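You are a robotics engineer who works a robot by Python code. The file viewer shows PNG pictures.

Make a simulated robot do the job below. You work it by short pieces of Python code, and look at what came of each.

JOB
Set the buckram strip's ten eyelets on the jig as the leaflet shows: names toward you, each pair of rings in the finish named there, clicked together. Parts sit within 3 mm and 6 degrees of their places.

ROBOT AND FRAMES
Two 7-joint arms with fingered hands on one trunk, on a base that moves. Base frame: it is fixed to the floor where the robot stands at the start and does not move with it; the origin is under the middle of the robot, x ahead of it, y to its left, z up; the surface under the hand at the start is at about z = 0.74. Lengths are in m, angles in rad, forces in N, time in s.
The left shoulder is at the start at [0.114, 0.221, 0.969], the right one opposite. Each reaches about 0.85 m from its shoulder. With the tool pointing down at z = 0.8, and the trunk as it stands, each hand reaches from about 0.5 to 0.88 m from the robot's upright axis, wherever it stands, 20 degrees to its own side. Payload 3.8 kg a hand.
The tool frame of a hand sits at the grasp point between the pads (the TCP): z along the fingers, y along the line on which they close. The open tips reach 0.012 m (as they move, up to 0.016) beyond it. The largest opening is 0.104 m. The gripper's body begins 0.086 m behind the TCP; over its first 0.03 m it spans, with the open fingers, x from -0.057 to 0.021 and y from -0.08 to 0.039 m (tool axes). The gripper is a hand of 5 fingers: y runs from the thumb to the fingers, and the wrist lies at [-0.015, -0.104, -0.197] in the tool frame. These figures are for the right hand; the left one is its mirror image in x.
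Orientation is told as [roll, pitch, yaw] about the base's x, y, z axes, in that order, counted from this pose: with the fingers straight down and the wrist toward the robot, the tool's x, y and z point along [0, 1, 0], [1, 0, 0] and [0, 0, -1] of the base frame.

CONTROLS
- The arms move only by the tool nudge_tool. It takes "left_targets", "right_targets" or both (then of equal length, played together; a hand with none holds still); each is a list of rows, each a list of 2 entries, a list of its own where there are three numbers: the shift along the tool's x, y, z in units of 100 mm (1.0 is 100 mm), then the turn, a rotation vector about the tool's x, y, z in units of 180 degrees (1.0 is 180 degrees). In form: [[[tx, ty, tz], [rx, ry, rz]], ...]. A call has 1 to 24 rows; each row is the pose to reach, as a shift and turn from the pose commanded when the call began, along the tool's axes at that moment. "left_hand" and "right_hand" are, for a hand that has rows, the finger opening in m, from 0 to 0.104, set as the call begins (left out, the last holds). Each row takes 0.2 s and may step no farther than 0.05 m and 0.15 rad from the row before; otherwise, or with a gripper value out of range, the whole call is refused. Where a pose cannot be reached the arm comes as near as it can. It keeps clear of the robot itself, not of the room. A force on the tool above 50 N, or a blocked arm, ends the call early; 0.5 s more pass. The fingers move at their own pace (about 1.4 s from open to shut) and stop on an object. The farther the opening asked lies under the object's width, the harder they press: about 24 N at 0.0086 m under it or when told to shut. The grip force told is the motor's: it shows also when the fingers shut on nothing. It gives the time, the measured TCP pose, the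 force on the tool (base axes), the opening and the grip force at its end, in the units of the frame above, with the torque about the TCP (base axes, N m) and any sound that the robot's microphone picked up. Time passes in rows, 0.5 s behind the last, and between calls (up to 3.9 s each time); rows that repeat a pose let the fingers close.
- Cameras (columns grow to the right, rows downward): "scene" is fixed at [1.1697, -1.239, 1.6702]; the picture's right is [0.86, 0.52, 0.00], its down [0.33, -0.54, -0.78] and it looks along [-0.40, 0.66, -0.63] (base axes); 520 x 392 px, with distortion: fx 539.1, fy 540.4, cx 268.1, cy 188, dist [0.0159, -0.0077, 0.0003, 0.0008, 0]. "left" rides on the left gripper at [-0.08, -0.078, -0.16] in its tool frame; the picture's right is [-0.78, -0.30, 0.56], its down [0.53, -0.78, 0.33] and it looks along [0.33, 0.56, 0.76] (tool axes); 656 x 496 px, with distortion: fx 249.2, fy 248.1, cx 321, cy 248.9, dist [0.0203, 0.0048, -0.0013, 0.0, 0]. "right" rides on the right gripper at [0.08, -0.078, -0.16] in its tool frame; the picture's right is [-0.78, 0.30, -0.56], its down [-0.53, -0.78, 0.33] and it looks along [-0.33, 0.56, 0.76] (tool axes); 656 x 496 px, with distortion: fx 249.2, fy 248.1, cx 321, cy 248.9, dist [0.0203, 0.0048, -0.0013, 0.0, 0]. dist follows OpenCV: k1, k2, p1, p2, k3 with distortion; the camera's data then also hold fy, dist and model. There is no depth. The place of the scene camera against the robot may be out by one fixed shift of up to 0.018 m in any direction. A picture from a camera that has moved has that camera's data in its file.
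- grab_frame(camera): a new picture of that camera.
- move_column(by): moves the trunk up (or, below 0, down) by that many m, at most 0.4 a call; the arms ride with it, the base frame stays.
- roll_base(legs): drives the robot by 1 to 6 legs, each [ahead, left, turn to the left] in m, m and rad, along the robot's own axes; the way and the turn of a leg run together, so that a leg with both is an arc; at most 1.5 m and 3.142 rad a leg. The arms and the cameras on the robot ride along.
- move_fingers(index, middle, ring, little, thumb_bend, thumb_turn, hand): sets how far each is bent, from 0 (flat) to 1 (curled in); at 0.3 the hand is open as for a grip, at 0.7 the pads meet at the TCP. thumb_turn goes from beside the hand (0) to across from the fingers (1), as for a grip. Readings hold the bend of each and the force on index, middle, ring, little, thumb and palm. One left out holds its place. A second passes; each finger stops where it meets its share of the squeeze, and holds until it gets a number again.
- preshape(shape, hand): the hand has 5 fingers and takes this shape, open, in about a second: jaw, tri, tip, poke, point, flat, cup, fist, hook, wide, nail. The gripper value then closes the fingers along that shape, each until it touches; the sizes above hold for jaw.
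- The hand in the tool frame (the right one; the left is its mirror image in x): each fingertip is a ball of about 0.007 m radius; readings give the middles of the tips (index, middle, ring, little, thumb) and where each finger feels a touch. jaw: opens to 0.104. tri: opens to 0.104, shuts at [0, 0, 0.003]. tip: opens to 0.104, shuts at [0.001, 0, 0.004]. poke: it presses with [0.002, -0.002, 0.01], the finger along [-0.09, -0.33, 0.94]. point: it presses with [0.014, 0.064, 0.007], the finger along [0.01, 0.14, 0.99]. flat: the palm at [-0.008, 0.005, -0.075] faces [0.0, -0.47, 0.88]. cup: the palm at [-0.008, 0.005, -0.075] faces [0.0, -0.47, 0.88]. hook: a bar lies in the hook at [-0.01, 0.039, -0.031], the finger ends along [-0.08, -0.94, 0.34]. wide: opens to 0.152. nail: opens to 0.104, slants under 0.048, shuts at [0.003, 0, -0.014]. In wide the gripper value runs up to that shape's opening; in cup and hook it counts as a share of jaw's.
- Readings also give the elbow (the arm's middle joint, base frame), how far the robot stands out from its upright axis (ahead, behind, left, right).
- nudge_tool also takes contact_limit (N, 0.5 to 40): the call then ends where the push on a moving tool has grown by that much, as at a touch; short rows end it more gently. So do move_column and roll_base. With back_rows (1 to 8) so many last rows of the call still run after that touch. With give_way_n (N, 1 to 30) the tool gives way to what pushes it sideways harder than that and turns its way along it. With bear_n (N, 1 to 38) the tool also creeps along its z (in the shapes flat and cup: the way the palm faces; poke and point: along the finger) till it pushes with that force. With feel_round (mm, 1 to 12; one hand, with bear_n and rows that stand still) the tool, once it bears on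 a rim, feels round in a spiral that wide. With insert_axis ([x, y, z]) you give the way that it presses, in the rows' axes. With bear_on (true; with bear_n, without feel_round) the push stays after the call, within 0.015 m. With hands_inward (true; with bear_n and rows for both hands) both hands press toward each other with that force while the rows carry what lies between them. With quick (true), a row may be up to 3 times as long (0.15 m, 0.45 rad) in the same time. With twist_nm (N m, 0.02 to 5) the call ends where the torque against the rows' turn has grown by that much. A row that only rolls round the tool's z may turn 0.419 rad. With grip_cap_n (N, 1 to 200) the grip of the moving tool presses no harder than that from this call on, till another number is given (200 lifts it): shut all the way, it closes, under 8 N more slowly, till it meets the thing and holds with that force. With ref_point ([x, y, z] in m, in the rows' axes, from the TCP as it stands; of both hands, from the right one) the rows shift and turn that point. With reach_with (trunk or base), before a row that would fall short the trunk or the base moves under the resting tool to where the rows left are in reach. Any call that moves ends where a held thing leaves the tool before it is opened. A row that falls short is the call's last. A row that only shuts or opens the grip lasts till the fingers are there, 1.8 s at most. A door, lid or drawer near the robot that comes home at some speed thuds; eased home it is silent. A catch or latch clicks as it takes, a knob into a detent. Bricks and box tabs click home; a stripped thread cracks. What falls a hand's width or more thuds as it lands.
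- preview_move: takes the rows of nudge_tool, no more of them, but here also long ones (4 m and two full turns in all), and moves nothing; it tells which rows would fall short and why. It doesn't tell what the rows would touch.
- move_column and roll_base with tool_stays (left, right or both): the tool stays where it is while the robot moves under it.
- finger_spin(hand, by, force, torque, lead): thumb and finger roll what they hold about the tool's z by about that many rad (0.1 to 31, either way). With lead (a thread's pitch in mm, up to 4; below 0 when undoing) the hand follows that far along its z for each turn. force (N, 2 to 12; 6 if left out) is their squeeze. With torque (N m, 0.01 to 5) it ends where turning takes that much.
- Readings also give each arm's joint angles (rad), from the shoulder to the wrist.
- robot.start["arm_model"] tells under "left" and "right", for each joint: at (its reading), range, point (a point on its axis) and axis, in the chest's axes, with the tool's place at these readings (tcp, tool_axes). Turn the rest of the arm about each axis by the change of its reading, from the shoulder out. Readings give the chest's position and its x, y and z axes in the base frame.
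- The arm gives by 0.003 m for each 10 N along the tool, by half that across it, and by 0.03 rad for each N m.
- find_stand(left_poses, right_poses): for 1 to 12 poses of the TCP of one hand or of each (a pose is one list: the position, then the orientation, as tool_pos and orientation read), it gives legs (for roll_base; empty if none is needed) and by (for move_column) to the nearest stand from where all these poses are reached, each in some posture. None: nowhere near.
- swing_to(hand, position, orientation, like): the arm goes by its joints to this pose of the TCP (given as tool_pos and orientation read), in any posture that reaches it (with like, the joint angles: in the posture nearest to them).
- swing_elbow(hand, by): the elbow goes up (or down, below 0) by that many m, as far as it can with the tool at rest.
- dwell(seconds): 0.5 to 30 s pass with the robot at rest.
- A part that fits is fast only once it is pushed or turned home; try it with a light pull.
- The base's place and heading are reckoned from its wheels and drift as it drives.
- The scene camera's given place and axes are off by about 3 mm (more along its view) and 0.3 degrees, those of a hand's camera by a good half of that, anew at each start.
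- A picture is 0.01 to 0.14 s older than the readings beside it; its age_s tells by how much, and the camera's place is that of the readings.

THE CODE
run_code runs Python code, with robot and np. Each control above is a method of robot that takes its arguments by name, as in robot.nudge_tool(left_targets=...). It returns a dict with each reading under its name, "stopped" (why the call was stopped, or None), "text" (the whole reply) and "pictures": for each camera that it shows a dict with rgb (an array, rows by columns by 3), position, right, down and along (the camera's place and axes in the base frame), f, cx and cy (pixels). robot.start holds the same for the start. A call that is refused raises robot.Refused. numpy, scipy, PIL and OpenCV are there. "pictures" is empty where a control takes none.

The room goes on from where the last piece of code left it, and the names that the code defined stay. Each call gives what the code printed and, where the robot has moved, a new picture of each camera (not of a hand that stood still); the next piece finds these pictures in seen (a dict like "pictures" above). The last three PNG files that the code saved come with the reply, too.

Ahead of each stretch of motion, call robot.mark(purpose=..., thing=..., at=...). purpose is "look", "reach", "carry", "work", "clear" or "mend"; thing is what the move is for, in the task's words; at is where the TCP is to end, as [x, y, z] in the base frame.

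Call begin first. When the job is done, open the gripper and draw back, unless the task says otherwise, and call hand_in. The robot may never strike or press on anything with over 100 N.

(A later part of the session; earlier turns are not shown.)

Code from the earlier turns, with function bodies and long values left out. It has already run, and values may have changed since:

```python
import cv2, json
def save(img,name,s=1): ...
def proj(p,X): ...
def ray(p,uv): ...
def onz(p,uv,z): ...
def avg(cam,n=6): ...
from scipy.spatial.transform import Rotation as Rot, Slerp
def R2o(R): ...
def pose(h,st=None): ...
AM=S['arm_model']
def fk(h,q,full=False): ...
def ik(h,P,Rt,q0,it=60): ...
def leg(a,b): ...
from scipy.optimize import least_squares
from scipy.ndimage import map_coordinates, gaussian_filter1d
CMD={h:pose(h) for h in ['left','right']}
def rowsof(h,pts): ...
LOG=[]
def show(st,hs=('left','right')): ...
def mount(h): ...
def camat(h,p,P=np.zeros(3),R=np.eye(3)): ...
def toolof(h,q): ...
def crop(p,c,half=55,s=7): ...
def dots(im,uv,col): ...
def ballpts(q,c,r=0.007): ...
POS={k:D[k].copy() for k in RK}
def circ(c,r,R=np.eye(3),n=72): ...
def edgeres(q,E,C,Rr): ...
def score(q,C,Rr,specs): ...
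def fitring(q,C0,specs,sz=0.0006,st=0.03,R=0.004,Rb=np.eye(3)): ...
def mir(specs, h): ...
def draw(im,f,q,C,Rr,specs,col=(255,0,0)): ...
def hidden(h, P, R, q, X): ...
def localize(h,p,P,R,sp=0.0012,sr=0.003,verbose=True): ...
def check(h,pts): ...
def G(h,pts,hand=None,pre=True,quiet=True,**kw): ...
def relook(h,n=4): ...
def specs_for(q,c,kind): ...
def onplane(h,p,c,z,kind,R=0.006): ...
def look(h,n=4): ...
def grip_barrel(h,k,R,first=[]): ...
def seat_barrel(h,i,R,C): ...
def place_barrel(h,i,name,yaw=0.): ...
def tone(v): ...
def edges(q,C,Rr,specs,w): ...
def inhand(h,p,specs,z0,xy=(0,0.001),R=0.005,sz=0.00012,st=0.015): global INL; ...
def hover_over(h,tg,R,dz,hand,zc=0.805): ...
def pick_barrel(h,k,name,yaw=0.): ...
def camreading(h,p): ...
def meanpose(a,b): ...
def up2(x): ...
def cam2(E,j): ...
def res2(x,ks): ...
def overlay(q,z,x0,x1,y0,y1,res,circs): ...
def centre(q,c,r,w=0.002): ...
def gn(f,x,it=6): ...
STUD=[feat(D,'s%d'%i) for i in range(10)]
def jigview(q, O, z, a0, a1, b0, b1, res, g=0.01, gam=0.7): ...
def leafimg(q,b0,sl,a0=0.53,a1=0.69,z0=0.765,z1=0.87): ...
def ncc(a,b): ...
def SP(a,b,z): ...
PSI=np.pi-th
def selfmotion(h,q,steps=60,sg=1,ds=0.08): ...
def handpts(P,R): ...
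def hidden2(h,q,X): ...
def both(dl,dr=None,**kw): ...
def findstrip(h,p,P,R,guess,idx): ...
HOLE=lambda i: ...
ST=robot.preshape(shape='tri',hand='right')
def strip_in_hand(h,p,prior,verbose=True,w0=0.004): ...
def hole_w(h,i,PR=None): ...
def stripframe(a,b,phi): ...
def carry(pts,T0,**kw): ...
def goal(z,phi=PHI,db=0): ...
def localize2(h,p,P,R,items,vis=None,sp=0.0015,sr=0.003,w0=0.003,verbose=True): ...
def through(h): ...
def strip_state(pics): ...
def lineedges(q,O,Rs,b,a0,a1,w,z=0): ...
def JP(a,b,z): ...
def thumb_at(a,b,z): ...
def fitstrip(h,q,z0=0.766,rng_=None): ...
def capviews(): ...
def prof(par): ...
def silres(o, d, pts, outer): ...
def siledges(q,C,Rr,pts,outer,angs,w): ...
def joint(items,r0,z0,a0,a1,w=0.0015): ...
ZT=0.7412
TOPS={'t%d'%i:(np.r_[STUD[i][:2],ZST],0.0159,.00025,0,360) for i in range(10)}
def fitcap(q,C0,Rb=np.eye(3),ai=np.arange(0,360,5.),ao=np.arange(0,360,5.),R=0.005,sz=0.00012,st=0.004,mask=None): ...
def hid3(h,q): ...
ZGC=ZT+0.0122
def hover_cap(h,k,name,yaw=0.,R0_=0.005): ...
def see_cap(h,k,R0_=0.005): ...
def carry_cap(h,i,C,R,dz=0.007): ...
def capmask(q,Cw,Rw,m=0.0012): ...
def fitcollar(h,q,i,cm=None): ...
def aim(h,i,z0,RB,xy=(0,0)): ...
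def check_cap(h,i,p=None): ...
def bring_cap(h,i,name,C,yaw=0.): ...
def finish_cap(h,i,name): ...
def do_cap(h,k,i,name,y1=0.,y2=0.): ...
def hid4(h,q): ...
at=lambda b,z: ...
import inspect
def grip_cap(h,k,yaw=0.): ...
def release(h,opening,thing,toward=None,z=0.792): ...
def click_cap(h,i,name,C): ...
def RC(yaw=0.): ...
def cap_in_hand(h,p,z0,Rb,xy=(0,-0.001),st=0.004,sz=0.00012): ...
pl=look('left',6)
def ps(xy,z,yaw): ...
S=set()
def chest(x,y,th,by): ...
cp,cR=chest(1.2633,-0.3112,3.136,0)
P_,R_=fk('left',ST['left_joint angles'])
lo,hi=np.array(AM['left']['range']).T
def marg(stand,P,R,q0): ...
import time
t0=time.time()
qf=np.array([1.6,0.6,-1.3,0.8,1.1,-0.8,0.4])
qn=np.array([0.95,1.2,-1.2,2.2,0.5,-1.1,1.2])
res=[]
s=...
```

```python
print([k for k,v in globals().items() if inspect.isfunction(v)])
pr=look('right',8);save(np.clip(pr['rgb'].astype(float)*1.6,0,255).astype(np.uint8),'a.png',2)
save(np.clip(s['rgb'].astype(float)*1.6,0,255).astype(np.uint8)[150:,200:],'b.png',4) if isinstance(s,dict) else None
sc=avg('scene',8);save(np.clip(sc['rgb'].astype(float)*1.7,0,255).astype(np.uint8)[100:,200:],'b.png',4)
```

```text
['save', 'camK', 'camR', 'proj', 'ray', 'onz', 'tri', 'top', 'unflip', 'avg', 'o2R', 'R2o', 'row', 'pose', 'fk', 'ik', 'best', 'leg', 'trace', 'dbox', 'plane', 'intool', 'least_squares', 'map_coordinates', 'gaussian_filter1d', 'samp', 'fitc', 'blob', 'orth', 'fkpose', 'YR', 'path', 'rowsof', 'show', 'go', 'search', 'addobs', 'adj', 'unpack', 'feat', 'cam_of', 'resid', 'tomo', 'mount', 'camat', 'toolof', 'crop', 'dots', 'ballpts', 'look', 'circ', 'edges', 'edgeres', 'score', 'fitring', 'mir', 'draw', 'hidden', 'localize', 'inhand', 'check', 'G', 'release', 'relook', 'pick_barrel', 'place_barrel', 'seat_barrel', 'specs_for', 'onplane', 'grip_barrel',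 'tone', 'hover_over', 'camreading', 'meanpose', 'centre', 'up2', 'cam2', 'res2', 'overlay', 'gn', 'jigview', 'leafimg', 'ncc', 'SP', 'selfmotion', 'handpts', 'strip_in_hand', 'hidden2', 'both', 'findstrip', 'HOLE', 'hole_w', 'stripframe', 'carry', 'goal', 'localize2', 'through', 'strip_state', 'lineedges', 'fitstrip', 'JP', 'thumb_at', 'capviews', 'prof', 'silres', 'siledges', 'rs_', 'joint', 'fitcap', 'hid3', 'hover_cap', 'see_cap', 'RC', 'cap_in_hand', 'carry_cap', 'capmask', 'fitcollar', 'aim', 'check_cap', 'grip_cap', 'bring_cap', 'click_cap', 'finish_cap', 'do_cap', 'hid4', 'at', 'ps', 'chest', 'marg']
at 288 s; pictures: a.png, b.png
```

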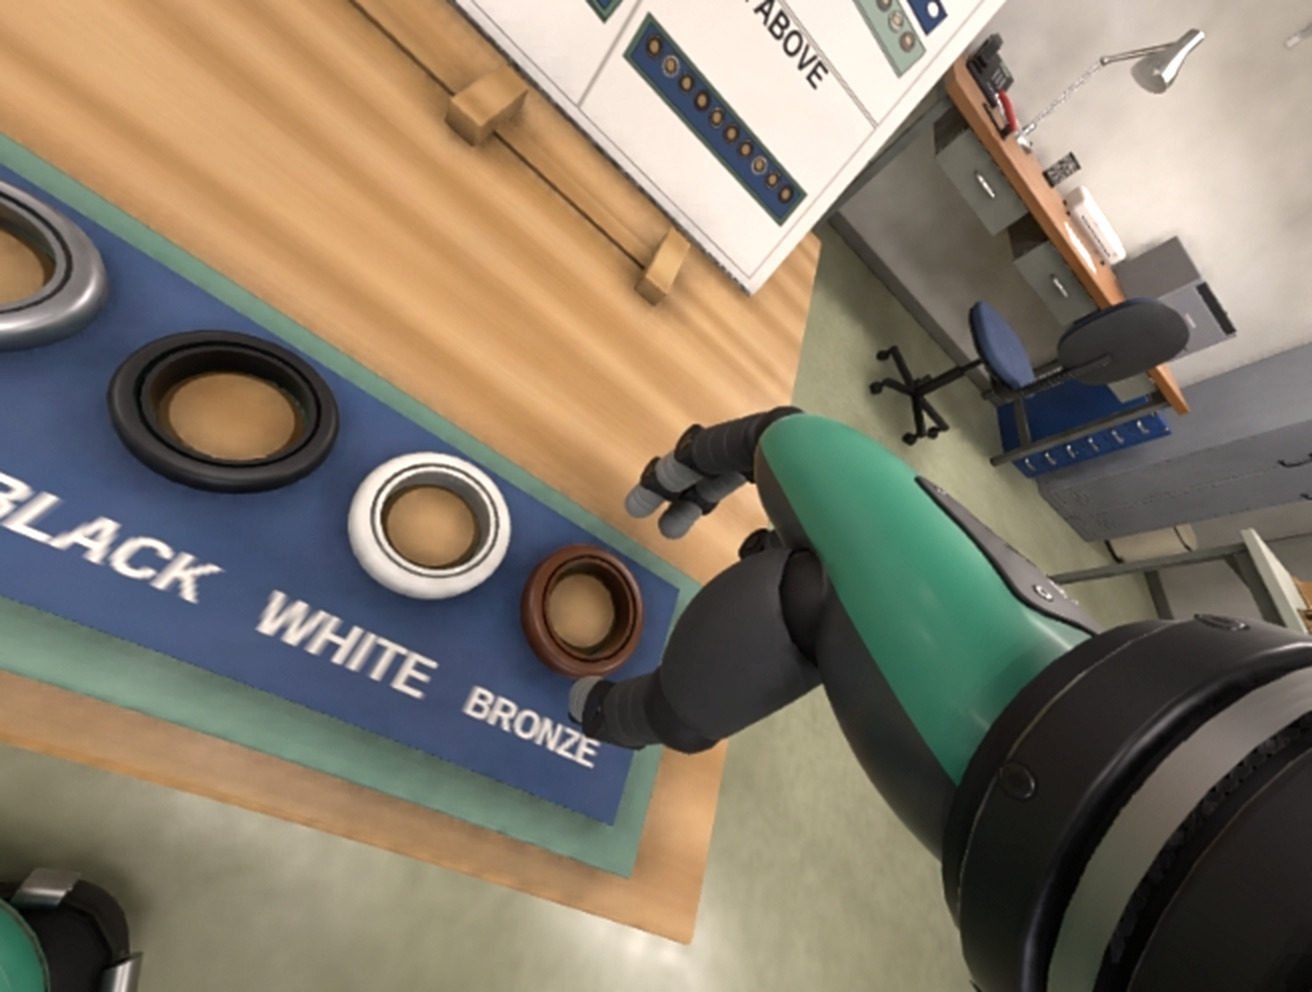

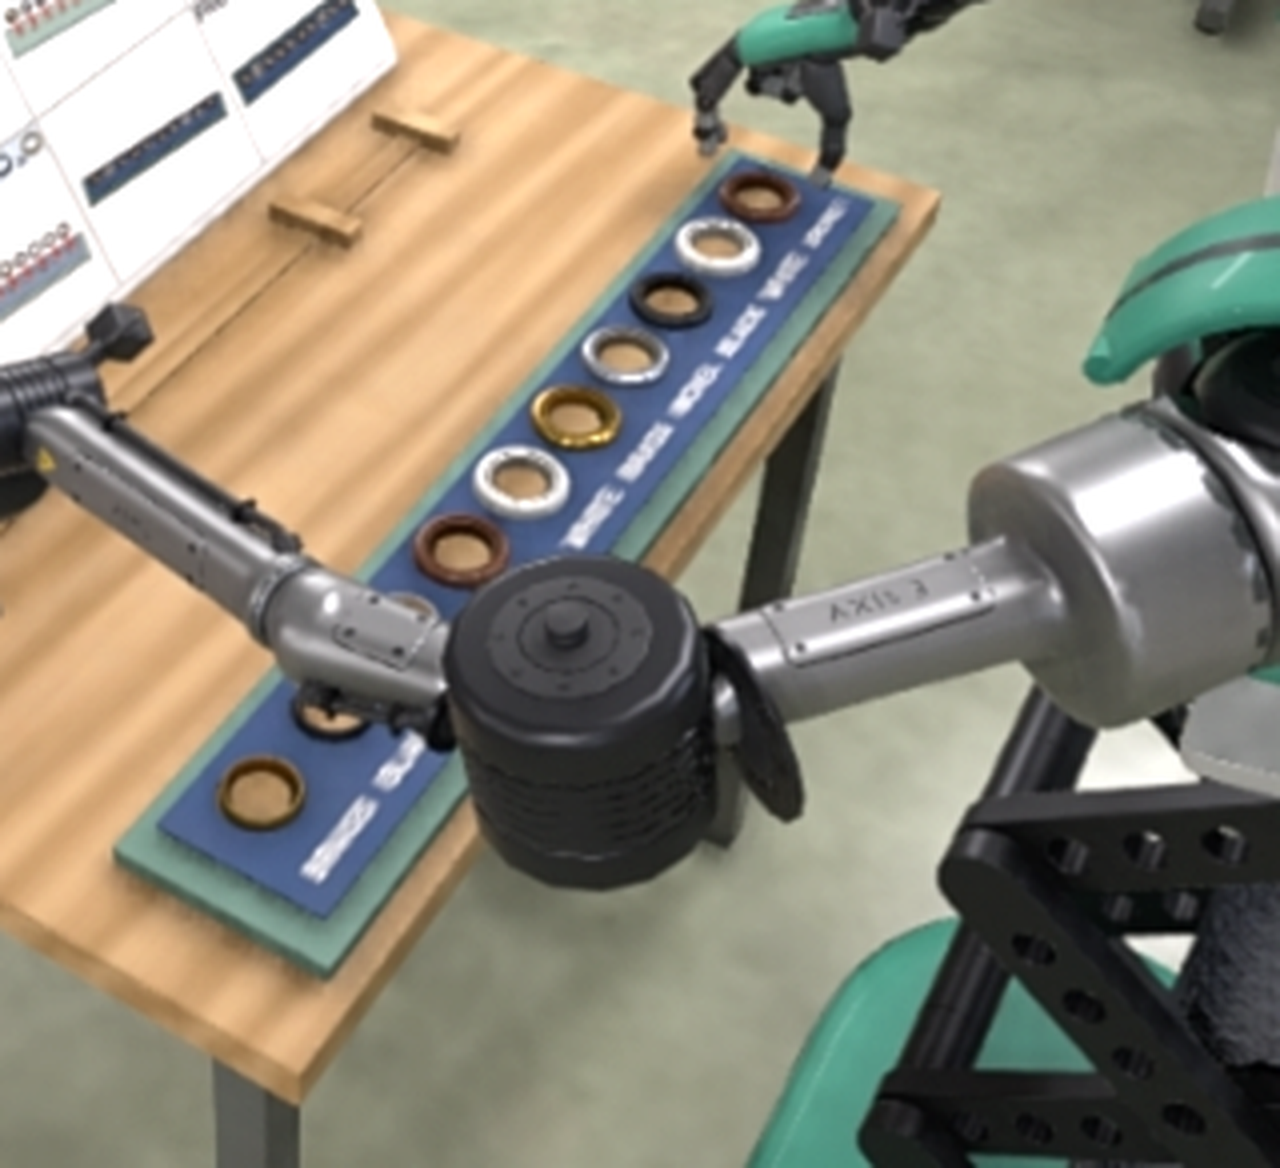

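```python
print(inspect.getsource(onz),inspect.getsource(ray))
def S_(u,v,z):return onz(sc,np.array([200+u/4,100+v/4]),z).round(3)
def R_(u,v,z):return onz(pr,np.array([u/2,v/2]),z).round(3)
print('corner FL',S_(300,1075,ZT),'FR',S_(940,192,ZT),R_(692,942,ZT),'BR',R_(820,240,ZT))
print('right leg foot',S_(725,848,0),S_(740,830,0))
for z in(0.05,0.1,0.15,0.2):print(z,'wheel',R_(60,870,z),R_(110,895,z),R_(140,960,z),'green',R_(0,900,z+0.15),R_(48,970,z+0.15))
for z in(0.25,0.35,0.42):print(z,'green scene',S_(900,930,z),S_(830,1010,z),S_(750,1160,z),S_(950,918,z))
for y in(-0.39,-0.41,-0.43):
    for uv in((940,870),(860,1130),(1090,375)):
        d=ray(sc,np.array([200+uv[0]/4,100+uv[1]/4]));t=(y-sc['position'][1])/d[1];print(y,uv,(sc['position']+t*d).round(3),end=' ')
    print()
for uv in((0,0),(150,0),(262,172),(255,165),(200,110),(100,30)):print(uv,onz(pl,np.array(uv,float),0.).round(2),onz(pl,np.array(uv,float),0.15).round(2))
```

```text
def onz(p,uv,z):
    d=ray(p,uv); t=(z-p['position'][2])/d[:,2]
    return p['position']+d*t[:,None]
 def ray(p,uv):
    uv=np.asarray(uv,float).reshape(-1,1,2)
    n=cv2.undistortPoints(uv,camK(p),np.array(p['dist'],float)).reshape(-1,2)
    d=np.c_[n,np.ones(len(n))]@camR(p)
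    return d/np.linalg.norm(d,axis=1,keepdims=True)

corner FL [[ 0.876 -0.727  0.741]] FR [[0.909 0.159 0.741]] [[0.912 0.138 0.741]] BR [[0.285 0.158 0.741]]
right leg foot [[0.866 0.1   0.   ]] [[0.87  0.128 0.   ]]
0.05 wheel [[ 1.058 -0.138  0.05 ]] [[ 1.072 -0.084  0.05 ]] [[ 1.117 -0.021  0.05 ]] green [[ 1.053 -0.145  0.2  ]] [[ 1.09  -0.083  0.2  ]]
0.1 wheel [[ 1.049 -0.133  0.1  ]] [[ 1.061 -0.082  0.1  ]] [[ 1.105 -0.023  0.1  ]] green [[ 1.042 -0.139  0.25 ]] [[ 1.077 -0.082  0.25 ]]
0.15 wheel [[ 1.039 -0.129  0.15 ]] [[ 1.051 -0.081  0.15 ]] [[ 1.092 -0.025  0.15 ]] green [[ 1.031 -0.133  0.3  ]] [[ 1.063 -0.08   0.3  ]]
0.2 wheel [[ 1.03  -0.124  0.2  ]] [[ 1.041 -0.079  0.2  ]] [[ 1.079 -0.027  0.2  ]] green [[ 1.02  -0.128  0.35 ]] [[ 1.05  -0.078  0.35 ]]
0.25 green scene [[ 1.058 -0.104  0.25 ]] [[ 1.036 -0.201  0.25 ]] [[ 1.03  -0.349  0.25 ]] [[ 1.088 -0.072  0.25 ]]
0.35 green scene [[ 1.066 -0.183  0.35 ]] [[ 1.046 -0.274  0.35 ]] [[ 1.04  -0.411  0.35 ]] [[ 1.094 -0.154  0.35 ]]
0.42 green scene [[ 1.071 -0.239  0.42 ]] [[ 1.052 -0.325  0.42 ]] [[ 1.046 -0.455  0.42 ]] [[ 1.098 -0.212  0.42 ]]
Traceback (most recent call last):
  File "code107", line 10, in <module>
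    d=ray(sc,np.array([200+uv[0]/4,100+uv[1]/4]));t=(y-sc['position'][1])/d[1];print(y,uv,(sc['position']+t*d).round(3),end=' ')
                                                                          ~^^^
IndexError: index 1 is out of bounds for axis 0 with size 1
at 288 s; pictures: none, as the robot has not moved
```

```python
for y in(-0.39,-0.41,-0.43):
    for uv in((940,870),(860,1130),(1090,375)):
        d=ray(sc,np.array([200+uv[0]/4,100+uv[1]/4]))[0];t=(y-sc['position'][1])/d[1];print(y,uv,(sc['position']+t*d).round(3),end=' ')
    print()
B0=np.array(ST['robot x, y, heading'])
def emu(stand,P,R):
    Rz=Rot.from_euler('z',B0[2]-stand[2]).as_matrix();return Rz@(P-np.r_[stand[:2],0])+np.r_[B0[:2],0],Rz@R
def job(stand,yc=(0.2,0.25,-0.05),ys=(-0.8,-0.65,-0.5),which=(0,1,2),m=0.0):
    pts=[]
    for j in which:
        k=('cN1','cK1','cBr1')[j];i=2-j
        pts+=[(np.r_[POS[k]-[m,0],z],RC(yc[j])) for z in(0.80,0.748,0.80)]+[(np.r_[STUD[i][:2]+[m,0],z],RC(ys[j])) for z in(0.802,0.767,0.802)]
    return robot.preview_move(left_targets=rowsof('left',[emu(stand,*a) for a in pts]))
t0=time.time()
for stand in[(1.14,-0.19,2.6),(1.15,-0.21,2.54),(1.13,-0.21,2.84),(1.13,-0.17,2.7),(1.15,-0.17,2.45),(1.16,-0.22,2.4)]:
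    try:print(stand,job(np.array(stand))['text'][:600])
    except Exception as e:print(stand,e)
print(time.time()-t0)
```

```text
-0.39 (940, 870) [ 1.098 -0.39   0.672] -0.39 (860, 1130) [ 1.098 -0.39   0.406] -0.39 (1090, 375) [ 1.096 -0.39   1.034] 
-0.41 (940, 870) [ 1.099 -0.41   0.696] -0.41 (860, 1130) [ 1.099 -0.41   0.436] -0.41 (1090, 375) [ 1.098 -0.41   1.049] 
-0.43 (940, 870) [ 1.101 -0.43   0.719] -0.43 (860, 1130) [ 1.101 -0.43   0.465] -0.43 (1090, 375) [ 1.099 -0.43   1.064] 
(1.14, -0.19, 2.6) every row is in reach
left fingertips at the last pose, as now bent (base frame): [[1.136, -0.853, 0.8], [1.136, -0.87, 0.8], [1.185, -0.887, 0.858], [1.185, -0.899, 0.865], [1.217, -0.863, 0.8]]
(1.15, -0.21, 2.54) every row is in reach
left fingertips at the last pose, as now bent (base frame): [[1.15, -0.849, 0.8], [1.151, -0.866, 0.8], [1.2, -0.88, 0.858], [1.201, -0.892, 0.865], [1.231, -0.854, 0.8]]
(1.13, -0.21, 2.84) every row is in reach
left fingertips at the last pose, as now bent (base frame): [[1.016, -0.786, 0.8], [1.011, -0.802, 0.8], [1.055, -0.83, 0.858], [1.052, -0.842, 0.865], [1.092, -0.815, 0.8]]
(1.13, -0.17, 2.7) left hand would fall short: row 8 (row 8: the arm is stretched; short by 0.007 m and 0.0 rad; another posture of the arm reaches the last pose; with reach_with the robot looks for a place from which the rows are in reach)
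left fingertips at the last pose, as now bent (base frame): [[1.101, -0.852, 0.8], [1.099, -0.869, 0.8], [1.145, -0.89, 0.858], [1.144, -0.902, 0.865], [1.18, -0.87, 0.8]]
(1.15, -0.17, 2.45) left hand would fall short: row 8 (row 8: the arm is stretched; short by 0.026 m and 0.0 rad; another posture of the arm reaches the last pose; with reach_with the robot looks for a place from which the rows are in reach)
left fingertips at the last pose, as now bent (base frame): [[1.223, -0.888, 0.799], [1.226, -0.905, 0.799], [1.277, -0.914, 0.858], [1.278, -0.926, 0.865], [1.305, -0.886, 0.8]]
(1.16, -0.22, 2.4) every row is in reach
left fingertips at the last pose, as now bent (base frame): [[1.211, -0.859, 0.799], [1.215, -0.875, 0.799], [1.266, -0.882, 0.858], [1.268, -0.894, 0.865], [1.293, -0.853, 0.8]]
9.93790864944458
at 288 s; pictures: scene
```

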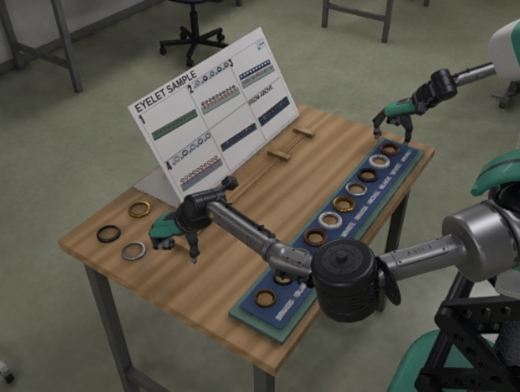

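```python
import re
def clear(s):
    d=np.pi-s[2];return s[0]-(0.165*np.cos(d)+0.115*np.sin(d))-0.896
for stand in[(1.13,-0.23,2.84),(1.13,-0.27,2.84),(1.14,-0.23,2.7),(1.14,-0.26,2.7),(1.15,-0.23,2.55),(1.15,-0.26,2.55),(1.16,-0.26,2.45),(1.15,-0.29,2.6)]:
    out=[]
    for m,ys in((0.012,(-0.8,-0.65,-0.5)),(0.0,(-0.55,-0.4,-0.2))):
        t=job(np.array(stand),m=m,ys=ys)['text'].split('\n')[0];out.append('ok' if 'every row' in t else t[27:150])
    print(stand,'clear %.3f'%clear(stand),out)
```

```text
(1.13, -0.23, 2.84) clear 0.042 [' row 4, 6, 8 (row 4: joint 4 at its end (1 is at the shoulder); short by 0.024 m and 0.052 rad; another posture of the arm ', ' row 4, 5, 6 (row 4: joint 4 at its end (1 is at the shoulder); short by 0.048 m and 0.087 rad; another posture of the arm ']
(1.13, -0.27, 2.84) clear 0.042 [' row 4, 5, 6, 7, 10, 12 (row 4: joint 4 at its end (1 is at the shoulder); short by 0.059 m and 0.14 rad; another posture o', ' row 4, 5, 6, 7, 10, 11, 12 (row 4: joint 4 at its end (1 is at the shoulder); short by 0.074 m and 0.14 rad; another postu']
(1.14, -0.23, 2.7) clear 0.046 [' row 4, 6, 14, 15, 16, 18 (row 4: joint 4 at its end (1 is at the shoulder); short by 0.021 m and 0.052 rad; another postur', ' row 4, 5, 6 (row 4: joint 4 at its end (1 is at the shoulder); short by 0.044 m and 0.087 rad; another posture of the arm ']
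(1.14, -0.26, 2.7) clear 0.046 [' row 4, 5, 6, 14, 16, 18 (row 4: joint 4 at its end (1 is at the shoulder); short by 0.051 m and 0.122 rad; another posture', ' row 4, 5, 6, 7, 10, 12 (row 4: joint 4 at its end (1 is at the shoulder); short by 0.072 m and 0.122 rad; another posture ']
(1.15, -0.23, 2.55) clear 0.053 [' row 4, 6 (row 4: joint 4 at its end (1 is at the shoulder); short by 0.005 m and 0.017 rad; another posture of the arm rea', ' row 4, 6 (row 4: joint 2, 4 at its end (1 is at the shoulder); short by 0.031 m and 0.052 rad; another posture of the arm ']
(1.15, -0.26, 2.55) clear 0.053 [' row 4, 5, 6, 8, 10, 11, 12, 16, 17, 18 (row 4: joint 2, 4 at its end (1 is at the shoulder); short by 0.041 m and 0.087 ra', ' row 4, 5, 6, 7 (row 4: joint 2, 4 at its end (1 is at the shoulder); short by 0.063 m and 0.105 rad; another posture of th']
(1.16, -0.26, 2.45) clear 0.064 [' row 4, 6 (row 4: joint 4 at its end (1 is at the shoulder); short by 0.023 m and 0.052 rad; another posture of the arm rea', ' row 4, 5, 6, 7 (row 4: joint 4 at its end (1 is at the shoulder); short by 0.049 m and 0.087 rad; another posture of the a']
(1.15, -0.29, 2.6) clear 0.053 [' row 4, 5, 6, 7, 10, 12 (row 4: joint 4 at its end (1 is at the shoulder); short by 0.071 m and 0.157 rad; another posture ', ' row 4, 5, 6, 7, 10, 11, 12 (row 4: joint 4 at its end (1 is at the shoulder); short by 0.087 m and 0.157 rad; another post']
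at 288 s; pictures: scene
```

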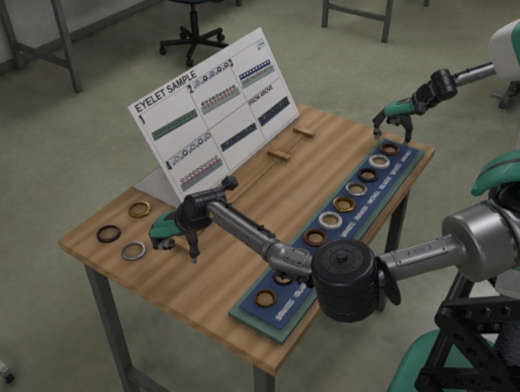

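```python
for stand in[(1.14,-0.20,2.55),(1.14,-0.19,2.6),(1.145,-0.21,2.5),(1.14,-0.19,2.5),(1.135,-0.18,2.55),(1.14,-0.20,2.45),(1.135,-0.195,2.65),(1.13,-0.17,2.5)]:
    out=[]
    for m,ys in((0.012,(-0.8,-0.65,-0.5)),(0.0,(-0.6,-0.45,-0.3))):
        t=job(np.array(stand),yc=(0.3,0.4,0.0),m=m,ys=ys)['text'].split('\n')[0];out.append('ok' if 'every row' in t else t[27:130])
    print(stand,'clear %.3f'%clear(stand),out)
```

```text
(1.14, -0.2, 2.55) clear 0.043 ['ok', 'ok']
(1.14, -0.19, 2.6) clear 0.043 ['ok', 'ok']
(1.145, -0.21, 2.5) clear 0.048 ['ok', 'ok']
(1.14, -0.19, 2.5) clear 0.043 ['ok', 'ok']
(1.135, -0.18, 2.55) clear 0.038 ['ok', 'ok']
(1.14, -0.2, 2.45) clear 0.044 ['ok', 'ok']
(1.135, -0.195, 2.65) clear 0.039 ['ok', 'ok']
(1.13, -0.17, 2.5) clear 0.033 ['ok', 'ok']
at 288 s; pictures: scene
```

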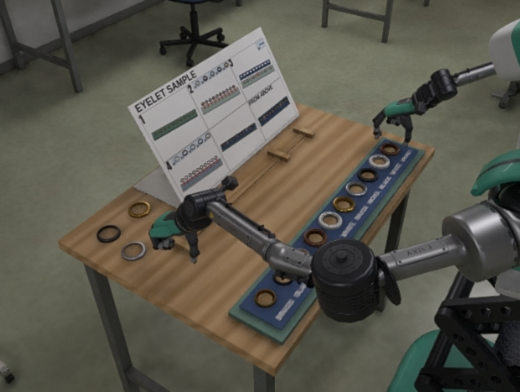

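```python
p0=robot.start['pictures']['scene'];save(np.clip(p0['rgb'].astype(float)*1.7,0,255).astype(np.uint8),'a.png',2.5)
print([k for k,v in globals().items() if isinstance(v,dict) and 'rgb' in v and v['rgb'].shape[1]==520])
im=np.clip(sc['rgb'].astype(float)*2.4,0,255).astype(np.uint8)[220:,380:];save(im,'b.png',7)
```

```text
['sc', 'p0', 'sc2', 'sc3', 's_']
at 288 s; pictures: a.png, b.png
```

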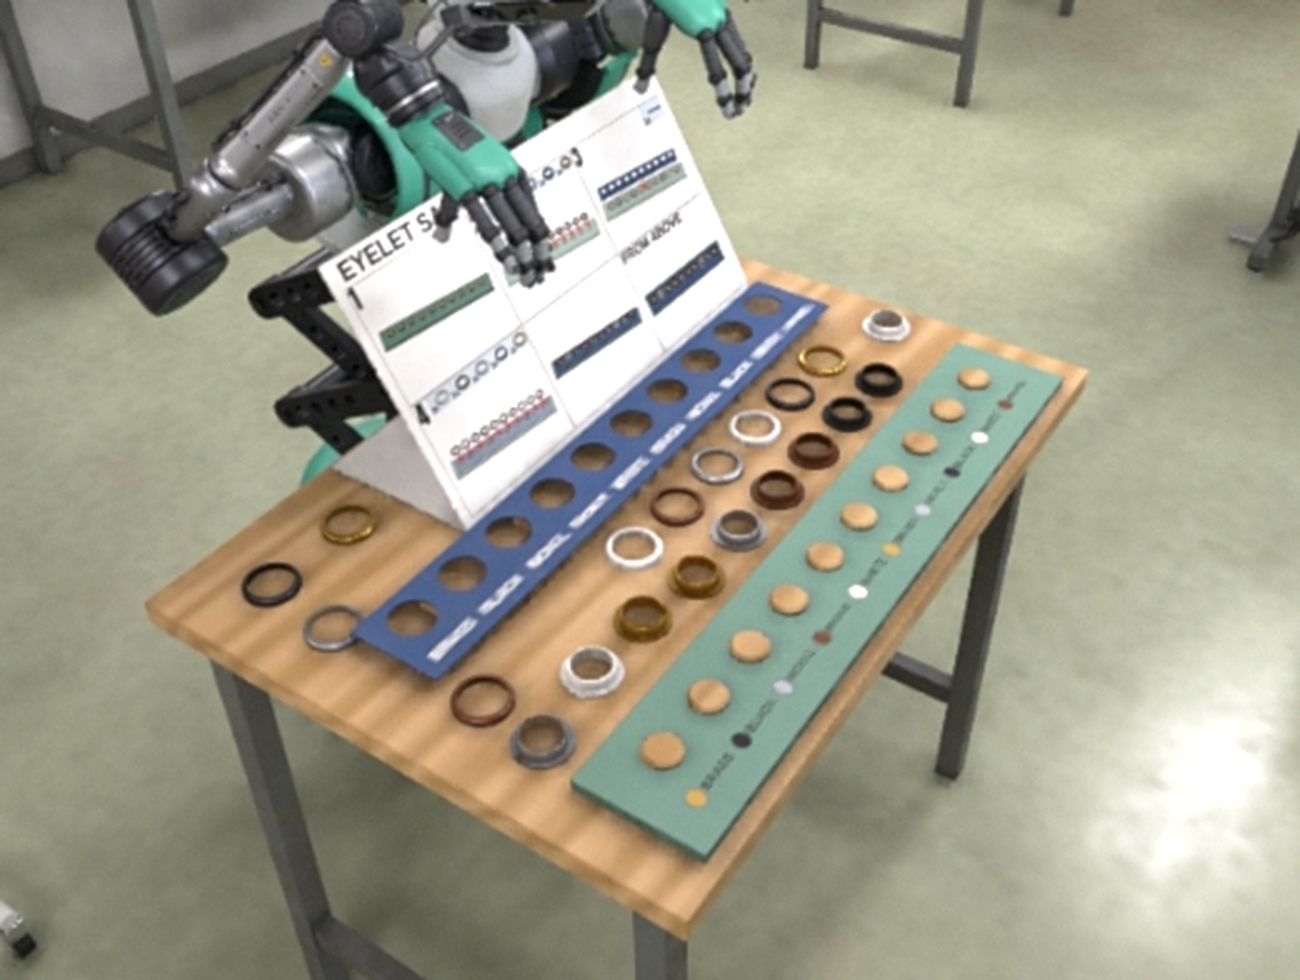

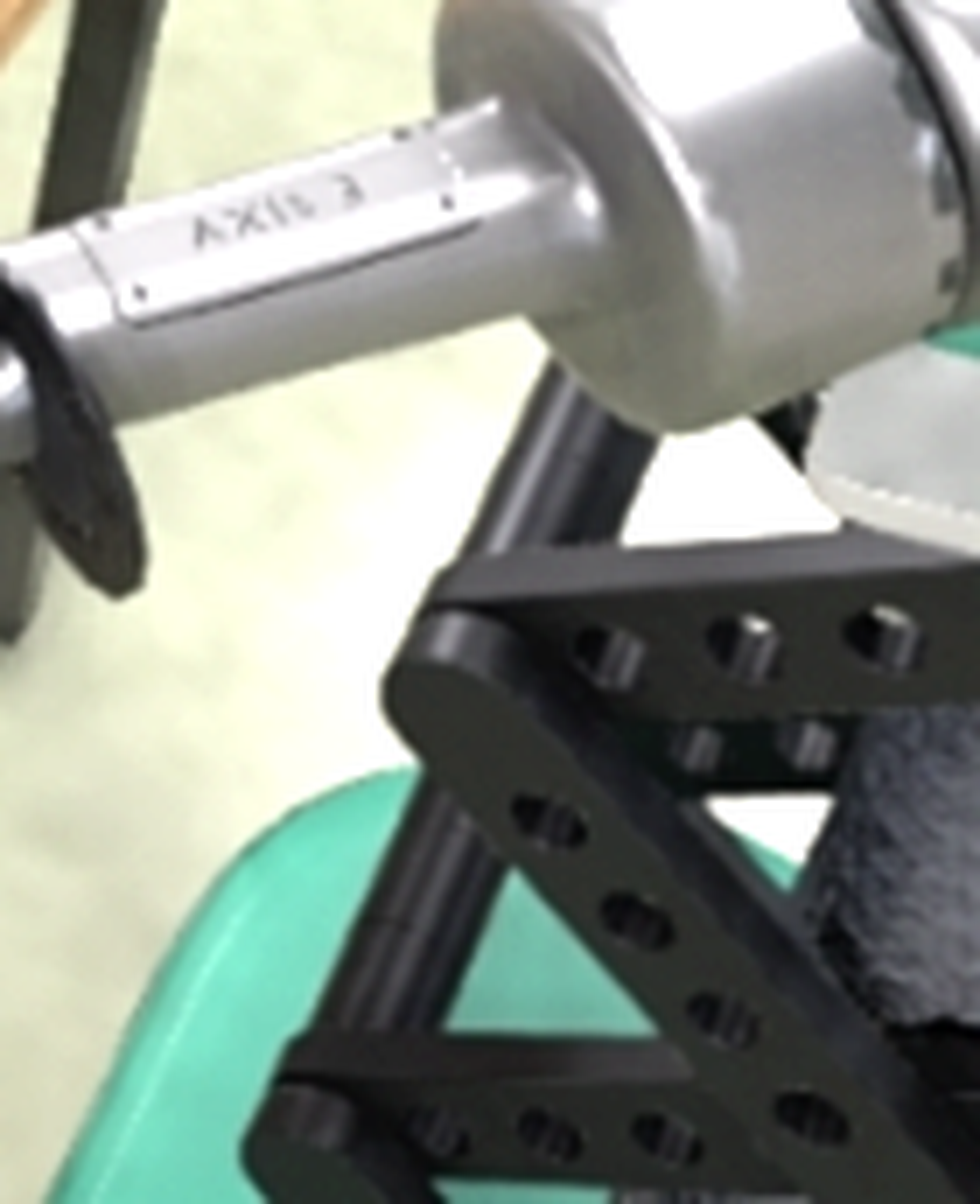

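```python
def U(u,v):return np.array([380+(u+.5)/7-.5,220+(v+.5)/7-.5])
for seam,end in(((560,462),(435,690)),((410,925),(295,1160))):
    d=ray(sc,U(*seam))[0];t=(-0.311-sc['position'][1])/d[1];X=sc['position']+t*d
    e=onz(sc,U(*end),X[2]-0.015)[0];print(X.round(3),e.round(3))
# rear pivots in the start picture, against their side
for w in(0.1,0.15,0.2):
    for uv in((262,298),(288,412)):
        d=ray(p0,np.array(uv)/2.5)[0];t=(-w-p0['position'][1])/d[1];print(w,(p0['position']+t*d).round(3),end=' ')
    print()
```

```text
[ 1.121 -0.311  0.716] [ 1.113 -0.409  0.701]
[ 1.123 -0.311  0.46 ] [ 1.117 -0.415  0.445]
0.1 [-0.218 -0.1    0.618] 0.1 [-0.216 -0.1    0.41 ] 
0.15 [-0.157 -0.15   0.664] 0.15 [-0.155 -0.15   0.466] 
0.2 [-0.096 -0.2    0.71 ] 0.2 [-0.095 -0.2    0.521]
at 288 s; pictures: none, as the robot has not moved
```

```python
pl0=look('left',8);PL0=meanpose(pose('left'),camreading('left',pl0));pr0=look('right',8);PR0=CMD['right']
lg=leg(B0,np.array([1.14,-0.195,2.55]));print(lg)
robot.mark(purpose='reach',thing='nickel top ring (stand nearer for the three far top rings)',at=list(np.r_[POS['cN1'],ZGC]))
ST=robot.roll_base(legs=[lg],tool_stays='left');show(ST);print(ST['robot x, y, heading'],ST['left_joint angles'],ST['chest position'])
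```

```text
[0.1542245551715595, -0.07586736047223083, -0.5860000000000003]
left pos [0.5738, -0.6303, 0.813] ori [0.003, -0.005, 3.09] F [-0.8, 0.3, -0.1] T [0.01, -0.02, -0.04] gap 0.0661 grip 0.1 [0.0, 0.1, 0.1, 0.0, 0.0, 0.0] elb [0.9631, -0.6277, 1.1688]
right pos [0.9555, 0.3449, 0.8001] ori [-0.006, -0.008, 2.509] F [0.1, 0.7, 0.1] T [-0.01, 0.0, 0.0] gap 0.0661 grip 0.1 [0.0, 0.1, 0.0, 0.0, 0.0, 0.2] elb [1.362, 0.2794, 1.104]
t 292.9 stopped None 
[1.1407, -0.192, 2.536] [1.388, 2.286, -1.798, 1.765, 1.787, -0.393, -0.087] [1.1257, -0.1775, 1.1246]
at 293 s; pictures: scene, right, left
```

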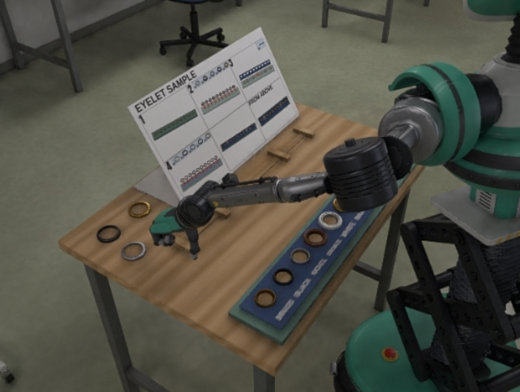

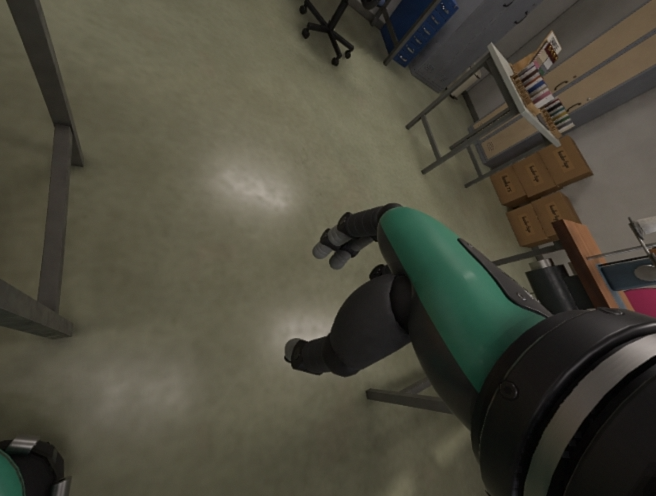

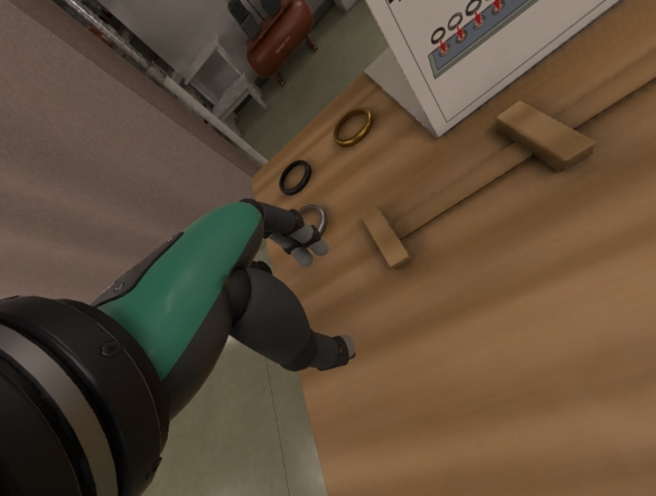

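```python
h='left'
pl1=look(h,8);PL1=meanpose(pose(h),camreading(h,pl1));q0=camat(h,pl0,*PL0);q1=camat(h,pl1,*PL1)
g0=cv2.cvtColor(np.clip(pl0['rgb'],0,255).astype(np.uint8),cv2.COLOR_RGB2GRAY);g1=cv2.cvtColor(np.clip(pl1['rgb'],0,255).astype(np.uint8),cv2.COLOR_RGB2GRAY)
xs,ys=np.meshgrid(np.arange(0.29,0.80,0.002),np.arange(-0.70,-0.28,0.002));X=np.c_[xs.ravel(),ys.ravel(),np.full(xs.size,ZT+0.003)]
X=X[((X-q0['position'])@q0['along'])>0.08]
uv=proj(q0,X);ok=(uv>12).all(1)&(uv<[644,484]).all(1)&~((X[:,0]<0.475)&(X[:,1]>-0.485));X=X[ok];X=X[~hid3(h,q0)(X)];X=X[~hid3(h,q1)(X)];print(len(X))
from scipy.ndimage import gaussian_filter
def bp(p,s):
    g=np.log(p['rgb'].astype(float).mean(2)+5);return gaussian_filter(g,s)-gaussian_filter(g,s*5)
def T2(x,X):
    Rz=Rot.from_euler('z',x[2]).as_matrix();c=np.array([0.55,-0.55,0]);return (X-c)@Rz.T+c+[x[0],x[1],x[3] if len(x)>3 else 0]
x=np.zeros(4)
for s_g in(3,1.5,0.8):
    a0,a1=bp(pl0,s_g),bp(pl1,s_g);u0=proj(q0,X);v0=map_coordinates(a0,[u0[:,1],u0[:,0]],order=1)
    def f(x):
        u=proj(q1,T2(x,X));return map_coordinates(a1,[u[:,1],u[:,0]],order=1,mode='nearest')-v0
    r=least_squares(f,x,x_scale=[.001,.001,.003,.001],diff_step=None,loss='soft_l1',f_scale=0.02,jac='3-point');x=r.x;print(s_g,(x*1e3).round(2),np.std(r.fun),np.std(v0))
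DR=x.copy()
for k in('cN1','cK1','cBr1'):
    for q,nm,c0 in((q0,'before',np.r_[POS[k],ZT]),(q1,'after',T2(x[:3],np.r_[POS[k],ZT][None])[0])):
        C_,_,inl,n,im=fitcap(q,c0,R=0.008,mask=hid3(h,q));print(k,nm,C_.round(4),((C_-c0)*1e3).round(1),round(inl,2),n)
```

```text
23149
3 [ 1.56 -1.05 -0.36  0.41] 0.02356892437564514 0.1333380401470776
1.5 [ 1.65 -1.04  0.26  0.46] 0.02164363399865049 0.13102448082819743
0.8 [ 1.67 -1.09  0.28  0.45] 0.017846112799832742 0.10335709608471773
cN1 before [ 0.4368 -0.6469  0.7412] [-1.1  1.7  0. ] 0.75 65
cN1 after [ 0.4401 -0.6528  0.7412] [ 0.5 -3.1 -0. ] 0.48 21
cK1 before [ 0.3443 -0.6347  0.7412] [-0.6 -2.6 -0. ] 0.74 118
cK1 after [ 0.3452 -0.6363  0.7412] [-1.4 -3.   0. ] 0.78 116
cBr1 before [ 0.3485 -0.5285  0.7412] [8.7 0.5 0. ] 0.77 104
cBr1 after [ 0.3496 -0.5296  0.7412] [8.2 0.6 0. ] 0.7 110
at 293 s; pictures: none, as the robot has not moved
```

```python
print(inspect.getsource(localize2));print(type(TOPS),list(TOPS.items())[:2] if isinstance(TOPS,dict) else TOPS[:2],type(STUD))
POS['cN1']=np.array([0.4383,-0.648]);POS['cK1']=np.array([0.3455,-0.636]);POS['cBr1']=np.array([0.3496,-0.5296])
CMD['left']=PL1;CMD['right']=pose('right');B0=np.array(ST['robot x, y, heading'])
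for yc in((0.3,0.4,0.0),(0.15,0.2,-0.15),(0.,0.,-0.3)):
  for m,ys in((0.008,(-0.8,-0.65,-0.5)),(0.008,(-0.6,-0.45,-0.3)),(0.008,(-0.45,-0.3,-0.1))):
    t=job(B0,yc=yc,m=m,ys=ys)['text'].split('\n')[0];print(yc,ys,'ok' if 'every row' in t else t[27:200])
```

```text
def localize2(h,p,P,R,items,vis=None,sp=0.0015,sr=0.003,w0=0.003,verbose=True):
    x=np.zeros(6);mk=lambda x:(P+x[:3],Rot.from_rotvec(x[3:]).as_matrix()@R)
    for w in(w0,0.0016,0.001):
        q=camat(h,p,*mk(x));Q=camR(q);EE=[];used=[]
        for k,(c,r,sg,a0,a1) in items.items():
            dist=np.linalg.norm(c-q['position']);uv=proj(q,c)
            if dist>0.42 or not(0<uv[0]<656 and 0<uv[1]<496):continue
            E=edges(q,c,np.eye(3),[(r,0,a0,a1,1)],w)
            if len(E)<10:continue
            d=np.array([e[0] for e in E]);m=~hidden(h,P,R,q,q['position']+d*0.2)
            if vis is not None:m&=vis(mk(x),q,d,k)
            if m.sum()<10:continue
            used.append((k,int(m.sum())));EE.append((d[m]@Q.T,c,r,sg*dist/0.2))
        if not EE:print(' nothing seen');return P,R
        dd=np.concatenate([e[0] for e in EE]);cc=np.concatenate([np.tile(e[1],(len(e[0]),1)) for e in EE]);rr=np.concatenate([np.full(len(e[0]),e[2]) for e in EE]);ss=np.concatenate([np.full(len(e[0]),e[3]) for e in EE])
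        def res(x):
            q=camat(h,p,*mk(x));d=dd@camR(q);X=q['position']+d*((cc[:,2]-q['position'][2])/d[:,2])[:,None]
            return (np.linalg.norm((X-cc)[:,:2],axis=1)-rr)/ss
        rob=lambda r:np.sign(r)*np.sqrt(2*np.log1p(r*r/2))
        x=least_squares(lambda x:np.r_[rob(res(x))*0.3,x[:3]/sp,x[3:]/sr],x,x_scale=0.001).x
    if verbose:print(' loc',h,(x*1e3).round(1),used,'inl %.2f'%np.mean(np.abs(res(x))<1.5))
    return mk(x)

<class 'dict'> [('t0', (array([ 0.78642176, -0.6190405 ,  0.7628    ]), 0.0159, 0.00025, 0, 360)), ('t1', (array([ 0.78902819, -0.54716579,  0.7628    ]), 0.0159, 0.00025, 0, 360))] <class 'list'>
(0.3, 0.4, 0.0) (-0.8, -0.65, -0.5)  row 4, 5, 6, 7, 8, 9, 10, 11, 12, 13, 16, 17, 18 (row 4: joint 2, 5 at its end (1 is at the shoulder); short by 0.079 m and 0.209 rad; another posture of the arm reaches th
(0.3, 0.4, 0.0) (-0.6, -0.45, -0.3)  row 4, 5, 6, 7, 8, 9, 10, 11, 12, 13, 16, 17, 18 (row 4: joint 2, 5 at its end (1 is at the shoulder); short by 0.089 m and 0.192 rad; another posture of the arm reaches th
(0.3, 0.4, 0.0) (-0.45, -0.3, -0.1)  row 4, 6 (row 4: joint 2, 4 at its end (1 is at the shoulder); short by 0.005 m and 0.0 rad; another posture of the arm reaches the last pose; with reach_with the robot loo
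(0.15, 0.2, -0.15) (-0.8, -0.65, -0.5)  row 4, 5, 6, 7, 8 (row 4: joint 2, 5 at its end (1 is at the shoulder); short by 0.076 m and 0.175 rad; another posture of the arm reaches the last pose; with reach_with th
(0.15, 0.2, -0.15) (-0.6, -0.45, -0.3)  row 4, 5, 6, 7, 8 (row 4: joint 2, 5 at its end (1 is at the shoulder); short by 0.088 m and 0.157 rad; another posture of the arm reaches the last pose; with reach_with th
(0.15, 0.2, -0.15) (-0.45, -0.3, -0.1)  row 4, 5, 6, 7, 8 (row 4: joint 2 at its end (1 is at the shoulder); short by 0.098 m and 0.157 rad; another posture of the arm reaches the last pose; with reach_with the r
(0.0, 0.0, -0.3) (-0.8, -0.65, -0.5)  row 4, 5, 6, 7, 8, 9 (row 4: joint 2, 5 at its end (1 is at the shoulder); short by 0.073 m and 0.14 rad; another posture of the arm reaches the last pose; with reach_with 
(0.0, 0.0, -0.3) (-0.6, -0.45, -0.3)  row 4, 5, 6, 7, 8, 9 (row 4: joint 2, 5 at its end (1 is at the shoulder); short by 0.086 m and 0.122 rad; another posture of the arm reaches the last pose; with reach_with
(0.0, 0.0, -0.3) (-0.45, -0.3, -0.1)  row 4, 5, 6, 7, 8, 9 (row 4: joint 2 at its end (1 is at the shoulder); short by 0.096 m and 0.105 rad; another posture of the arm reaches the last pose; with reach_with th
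at 293 s; pictures: scene
```

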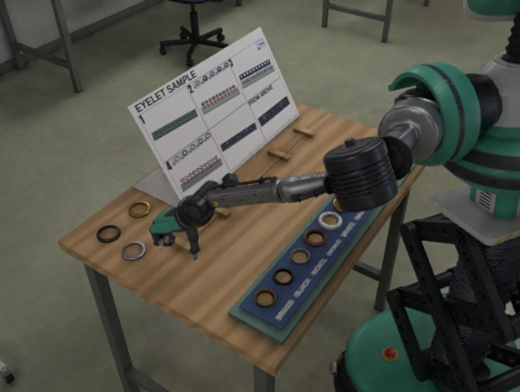

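```python
cp=np.array(ST['chest position']);cR=np.array(ST['chest axes']).T
P_,R_=fk('left',ST['left_joint angles']);print(cp+cR@P_,ST['left_tool_pos'])
def sols(P,R,n=150,seed=0):
    rng=np.random.default_rng(seed);out=[]
    for _ in range(n):
        q,e=ik('left',cR.T@(P-cp),cR.T@R,lo+(hi-lo)*rng.uniform(0.1,0.9,7),it=50)
        if e<4e-4:
            el=cp+cR@fk('left',q,True)[2][3];out.append((q,el,min((q-lo).min(),(hi-q).min())))
    return out
def pr_(o,k=14):
    o=sorted(o,key=lambda a:(round(a[0][2]/3),a[1][2]))
    for q,el,m in o[::max(1,len(o)//k)]:print('  ',q.round(2),'elb',el.round(2),'m %.2f'%m)
for nm,P,R in(('stud3',np.r_[STUD[2][:2],0.79],RC(-0.6)),('cN1',np.r_[POS['cN1'],0.78],RC(0.2))):
    print(nm);pr_(sols(P,R,120),22)
```

```text
[ 0.57393451 -0.63097927  0.8131312 ] [0.5738, -0.6303, 0.813]
stud3
   [ 0.84  2.57 -2.01  2.44 -2.26 -0.28 -2.84] elb [ 0.99 -0.57  1.29] m 0.00
   [ 0.84  2.57 -2.01  2.44  0.89  0.28  0.3 ] elb [ 0.99 -0.57  1.29] m 0.00
   [ 0.84  2.56 -2.01  2.44  0.89  0.28  0.29] elb [ 0.99 -0.57  1.29] m 0.00
   [ 0.83  2.56 -2.01  2.44  0.9   0.28  0.29] elb [ 0.99 -0.57  1.29] m 0.00
   [ 0.76  2.54 -1.98  2.44 -2.1  -0.34 -2.97] elb [ 0.97 -0.57  1.3 ] m 0.03
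   [ 0.73  2.53 -1.97  2.44 -2.06 -0.36 -3.  ] elb [ 0.96 -0.57  1.3 ] m 0.00
   [ 0.73  2.52 -1.97  2.44 -2.05 -0.36 -3.  ] elb [ 0.96 -0.57  1.3 ] m 0.00
   [ 0.63  2.49 -1.93  2.44  1.2   0.43  0.06] elb [ 0.94 -0.56  1.31] m 0.07
   [-0.27 -0.3   1.49  2.44  1.12 -1.79 -1.05] elb [ 1.1  -0.36  0.86] m 0.07
   [-0.35 -0.3   1.45  2.44  1.16 -1.72 -1.02] elb [ 1.12 -0.37  0.87] m 0.07
   [-0.5  -0.27  1.37  2.44  1.23 -1.6  -0.97] elb [ 1.14 -0.4   0.89] m 0.07
   [-0.73 -0.21  1.26  2.44 -1.8   1.39  2.23] elb [ 1.17 -0.44  0.93] m 0.07
   [-1.13 -0.05  1.11  2.44  1.52 -1.01 -0.85] elb [ 1.19 -0.51  1.03] m 0.02
   [-1.14 -0.05  1.11  2.44  1.52 -1.   -0.85] elb [ 1.19 -0.51  1.03] m 0.01
   [-1.15 -0.04  1.1   2.44  1.53 -0.99 -0.85] elb [ 1.19 -0.51  1.03] m 0.00
   [-0.36  2.4  -1.44  2.44  1.67  1.1  -0.07] elb [ 0.76 -0.46  1.28] m 0.07
   [-0.07 -0.31  1.59  2.44  1.   -1.94 -1.14] elb [ 1.06 -0.33  0.84] m 0.07
   [-0.19 -0.31  1.53  2.44 -2.07  1.85  2.06] elb [ 1.09 -0.35  0.85] m 0.07
   [-0.23 -0.31  1.51  2.44  1.09 -1.82 -1.07] elb [ 1.09 -0.35  0.85] m 0.07
   [ 1.61  0.35  2.11  2.44 -0.95 -2.   -2.89] elb [ 0.68 -0.29  1.07] m 0.01
   [ 1.77  0.44  2.09  2.44 -1.06 -1.86 -2.98] elb [ 0.68 -0.31  1.11] m 0.02
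   [1.96 0.53 2.05 2.44 1.97 1.71 0.08] elb [ 0.68 -0.34  1.16] m 0.07
   [ 2.58  0.72  1.8   2.44  1.73  1.24 -0.05] elb [ 0.73 -0.43  1.26] m 0.07
cN1
   [ 2.97  2.25 -2.27  1.23  0.86 -1.04 -0.04] elb [ 0.86 -0.56  0.96] m 0.00
   [ 2.45  2.01 -2.3   1.22  1.24 -0.76  0.16] elb [ 0.87 -0.6   1.04] m 0.26
   [ 2.12  1.9  -2.21  1.22 -1.73  0.62 -2.93] elb [ 0.86 -0.61  1.07] m 0.08
   [ 1.57  1.82 -1.91  1.22 -1.49  0.46 -2.91] elb [ 0.84 -0.6   1.12] m 0.09
   [ 1.26  1.8  -1.71  1.22 -1.37  0.4  -2.94] elb [ 0.83 -0.6   1.13] m 0.07
   [ 0.4   0.62  1.14  1.22  0.31 -1.29 -0.45] elb [ 0.81 -0.46  0.9 ] m 0.72
   [ 0.55  0.57  1.23  1.22  0.16 -1.31 -0.56] elb [ 0.79 -0.43  0.91] m 0.69
   [ 0.22  0.7   1.04  1.22  0.49 -1.23 -0.3 ] elb [ 0.83 -0.49  0.91] m 0.78
   [ 0.71  0.53  1.34  1.23 -0.   -1.32 -0.69] elb [ 0.77 -0.41  0.92] m 0.68
   [-0.01  0.81  0.93  1.22 -2.43  1.13  3.  ] elb [ 0.85 -0.53  0.93] m 0.00
   [-0.27  0.94  0.85  1.22  0.93 -0.99  0.01] elb [ 0.87 -0.57  0.97] m 0.88
   [-0.48  1.05  0.82  1.23  1.1  -0.87  0.1 ] elb [ 0.87 -0.59  1.  ] m 0.67
   [-0.85  1.19  0.88  1.23  1.33 -0.69  0.19] elb [ 0.86 -0.6   1.06] m 0.30
   [-1.14  1.26  0.99  1.22  1.47 -0.58  0.22] elb [ 0.85 -0.61  1.09] m 0.02
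   [-1.15  1.27  0.99  1.22 -1.67  0.58 -2.92] elb [ 0.85 -0.61  1.09] m 0.00
   [ 0.86  1.8  -1.43  1.23 -1.18  0.32 -3.  ] elb [ 0.82 -0.59  1.15] m 0.00
   [ 0.09  1.88 -0.98  1.22 -0.33  0.18  2.71] elb [ 0.79 -0.56  1.18] m 0.29
   [-0.05  1.92 -0.92  1.23  0.03  0.18  2.43] elb [ 0.78 -0.55  1.19] m 0.58
   [-0.64  2.14 -0.83  1.22  1.35  0.39  1.56] elb [ 0.73 -0.48  1.2 ] m 0.42
   [-0.41  2.03 -0.83  1.23  0.95  0.26  1.75] elb [ 0.75 -0.52  1.2 ] m 0.53
   [ 0.97  0.5   1.51  1.22 -0.27 -1.3  -0.91] elb [ 0.73 -0.37  0.95] m 0.71
   [ 1.09  0.5   1.59  1.23 -0.39 -1.27 -1.  ] elb [ 0.72 -0.36  0.97] m 0.74
   [1.34 0.52 1.76 1.22 2.51 1.17 1.96] elb [ 0.69 -0.35  1.02] m 0.36
   [ 1.61  0.59  1.94  1.23 -0.89 -1.02 -1.36] elb [ 0.68 -0.36  1.08] m 0.63
   [2.01 0.75 2.16 1.22 1.88 0.74 1.59] elb [ 0.68 -0.41  1.15] m 0.41
   [2.97 1.19 2.27 1.22 0.37 0.19 2.16] elb [ 0.77 -0.54  1.19] m 0.00
   [ 2.48  0.99  2.31  1.22 -1.77 -0.4  -1.59] elb [ 0.72 -0.48  1.2 ] m 0.26
at 293 s; pictures: none, as the robot has not moved
```

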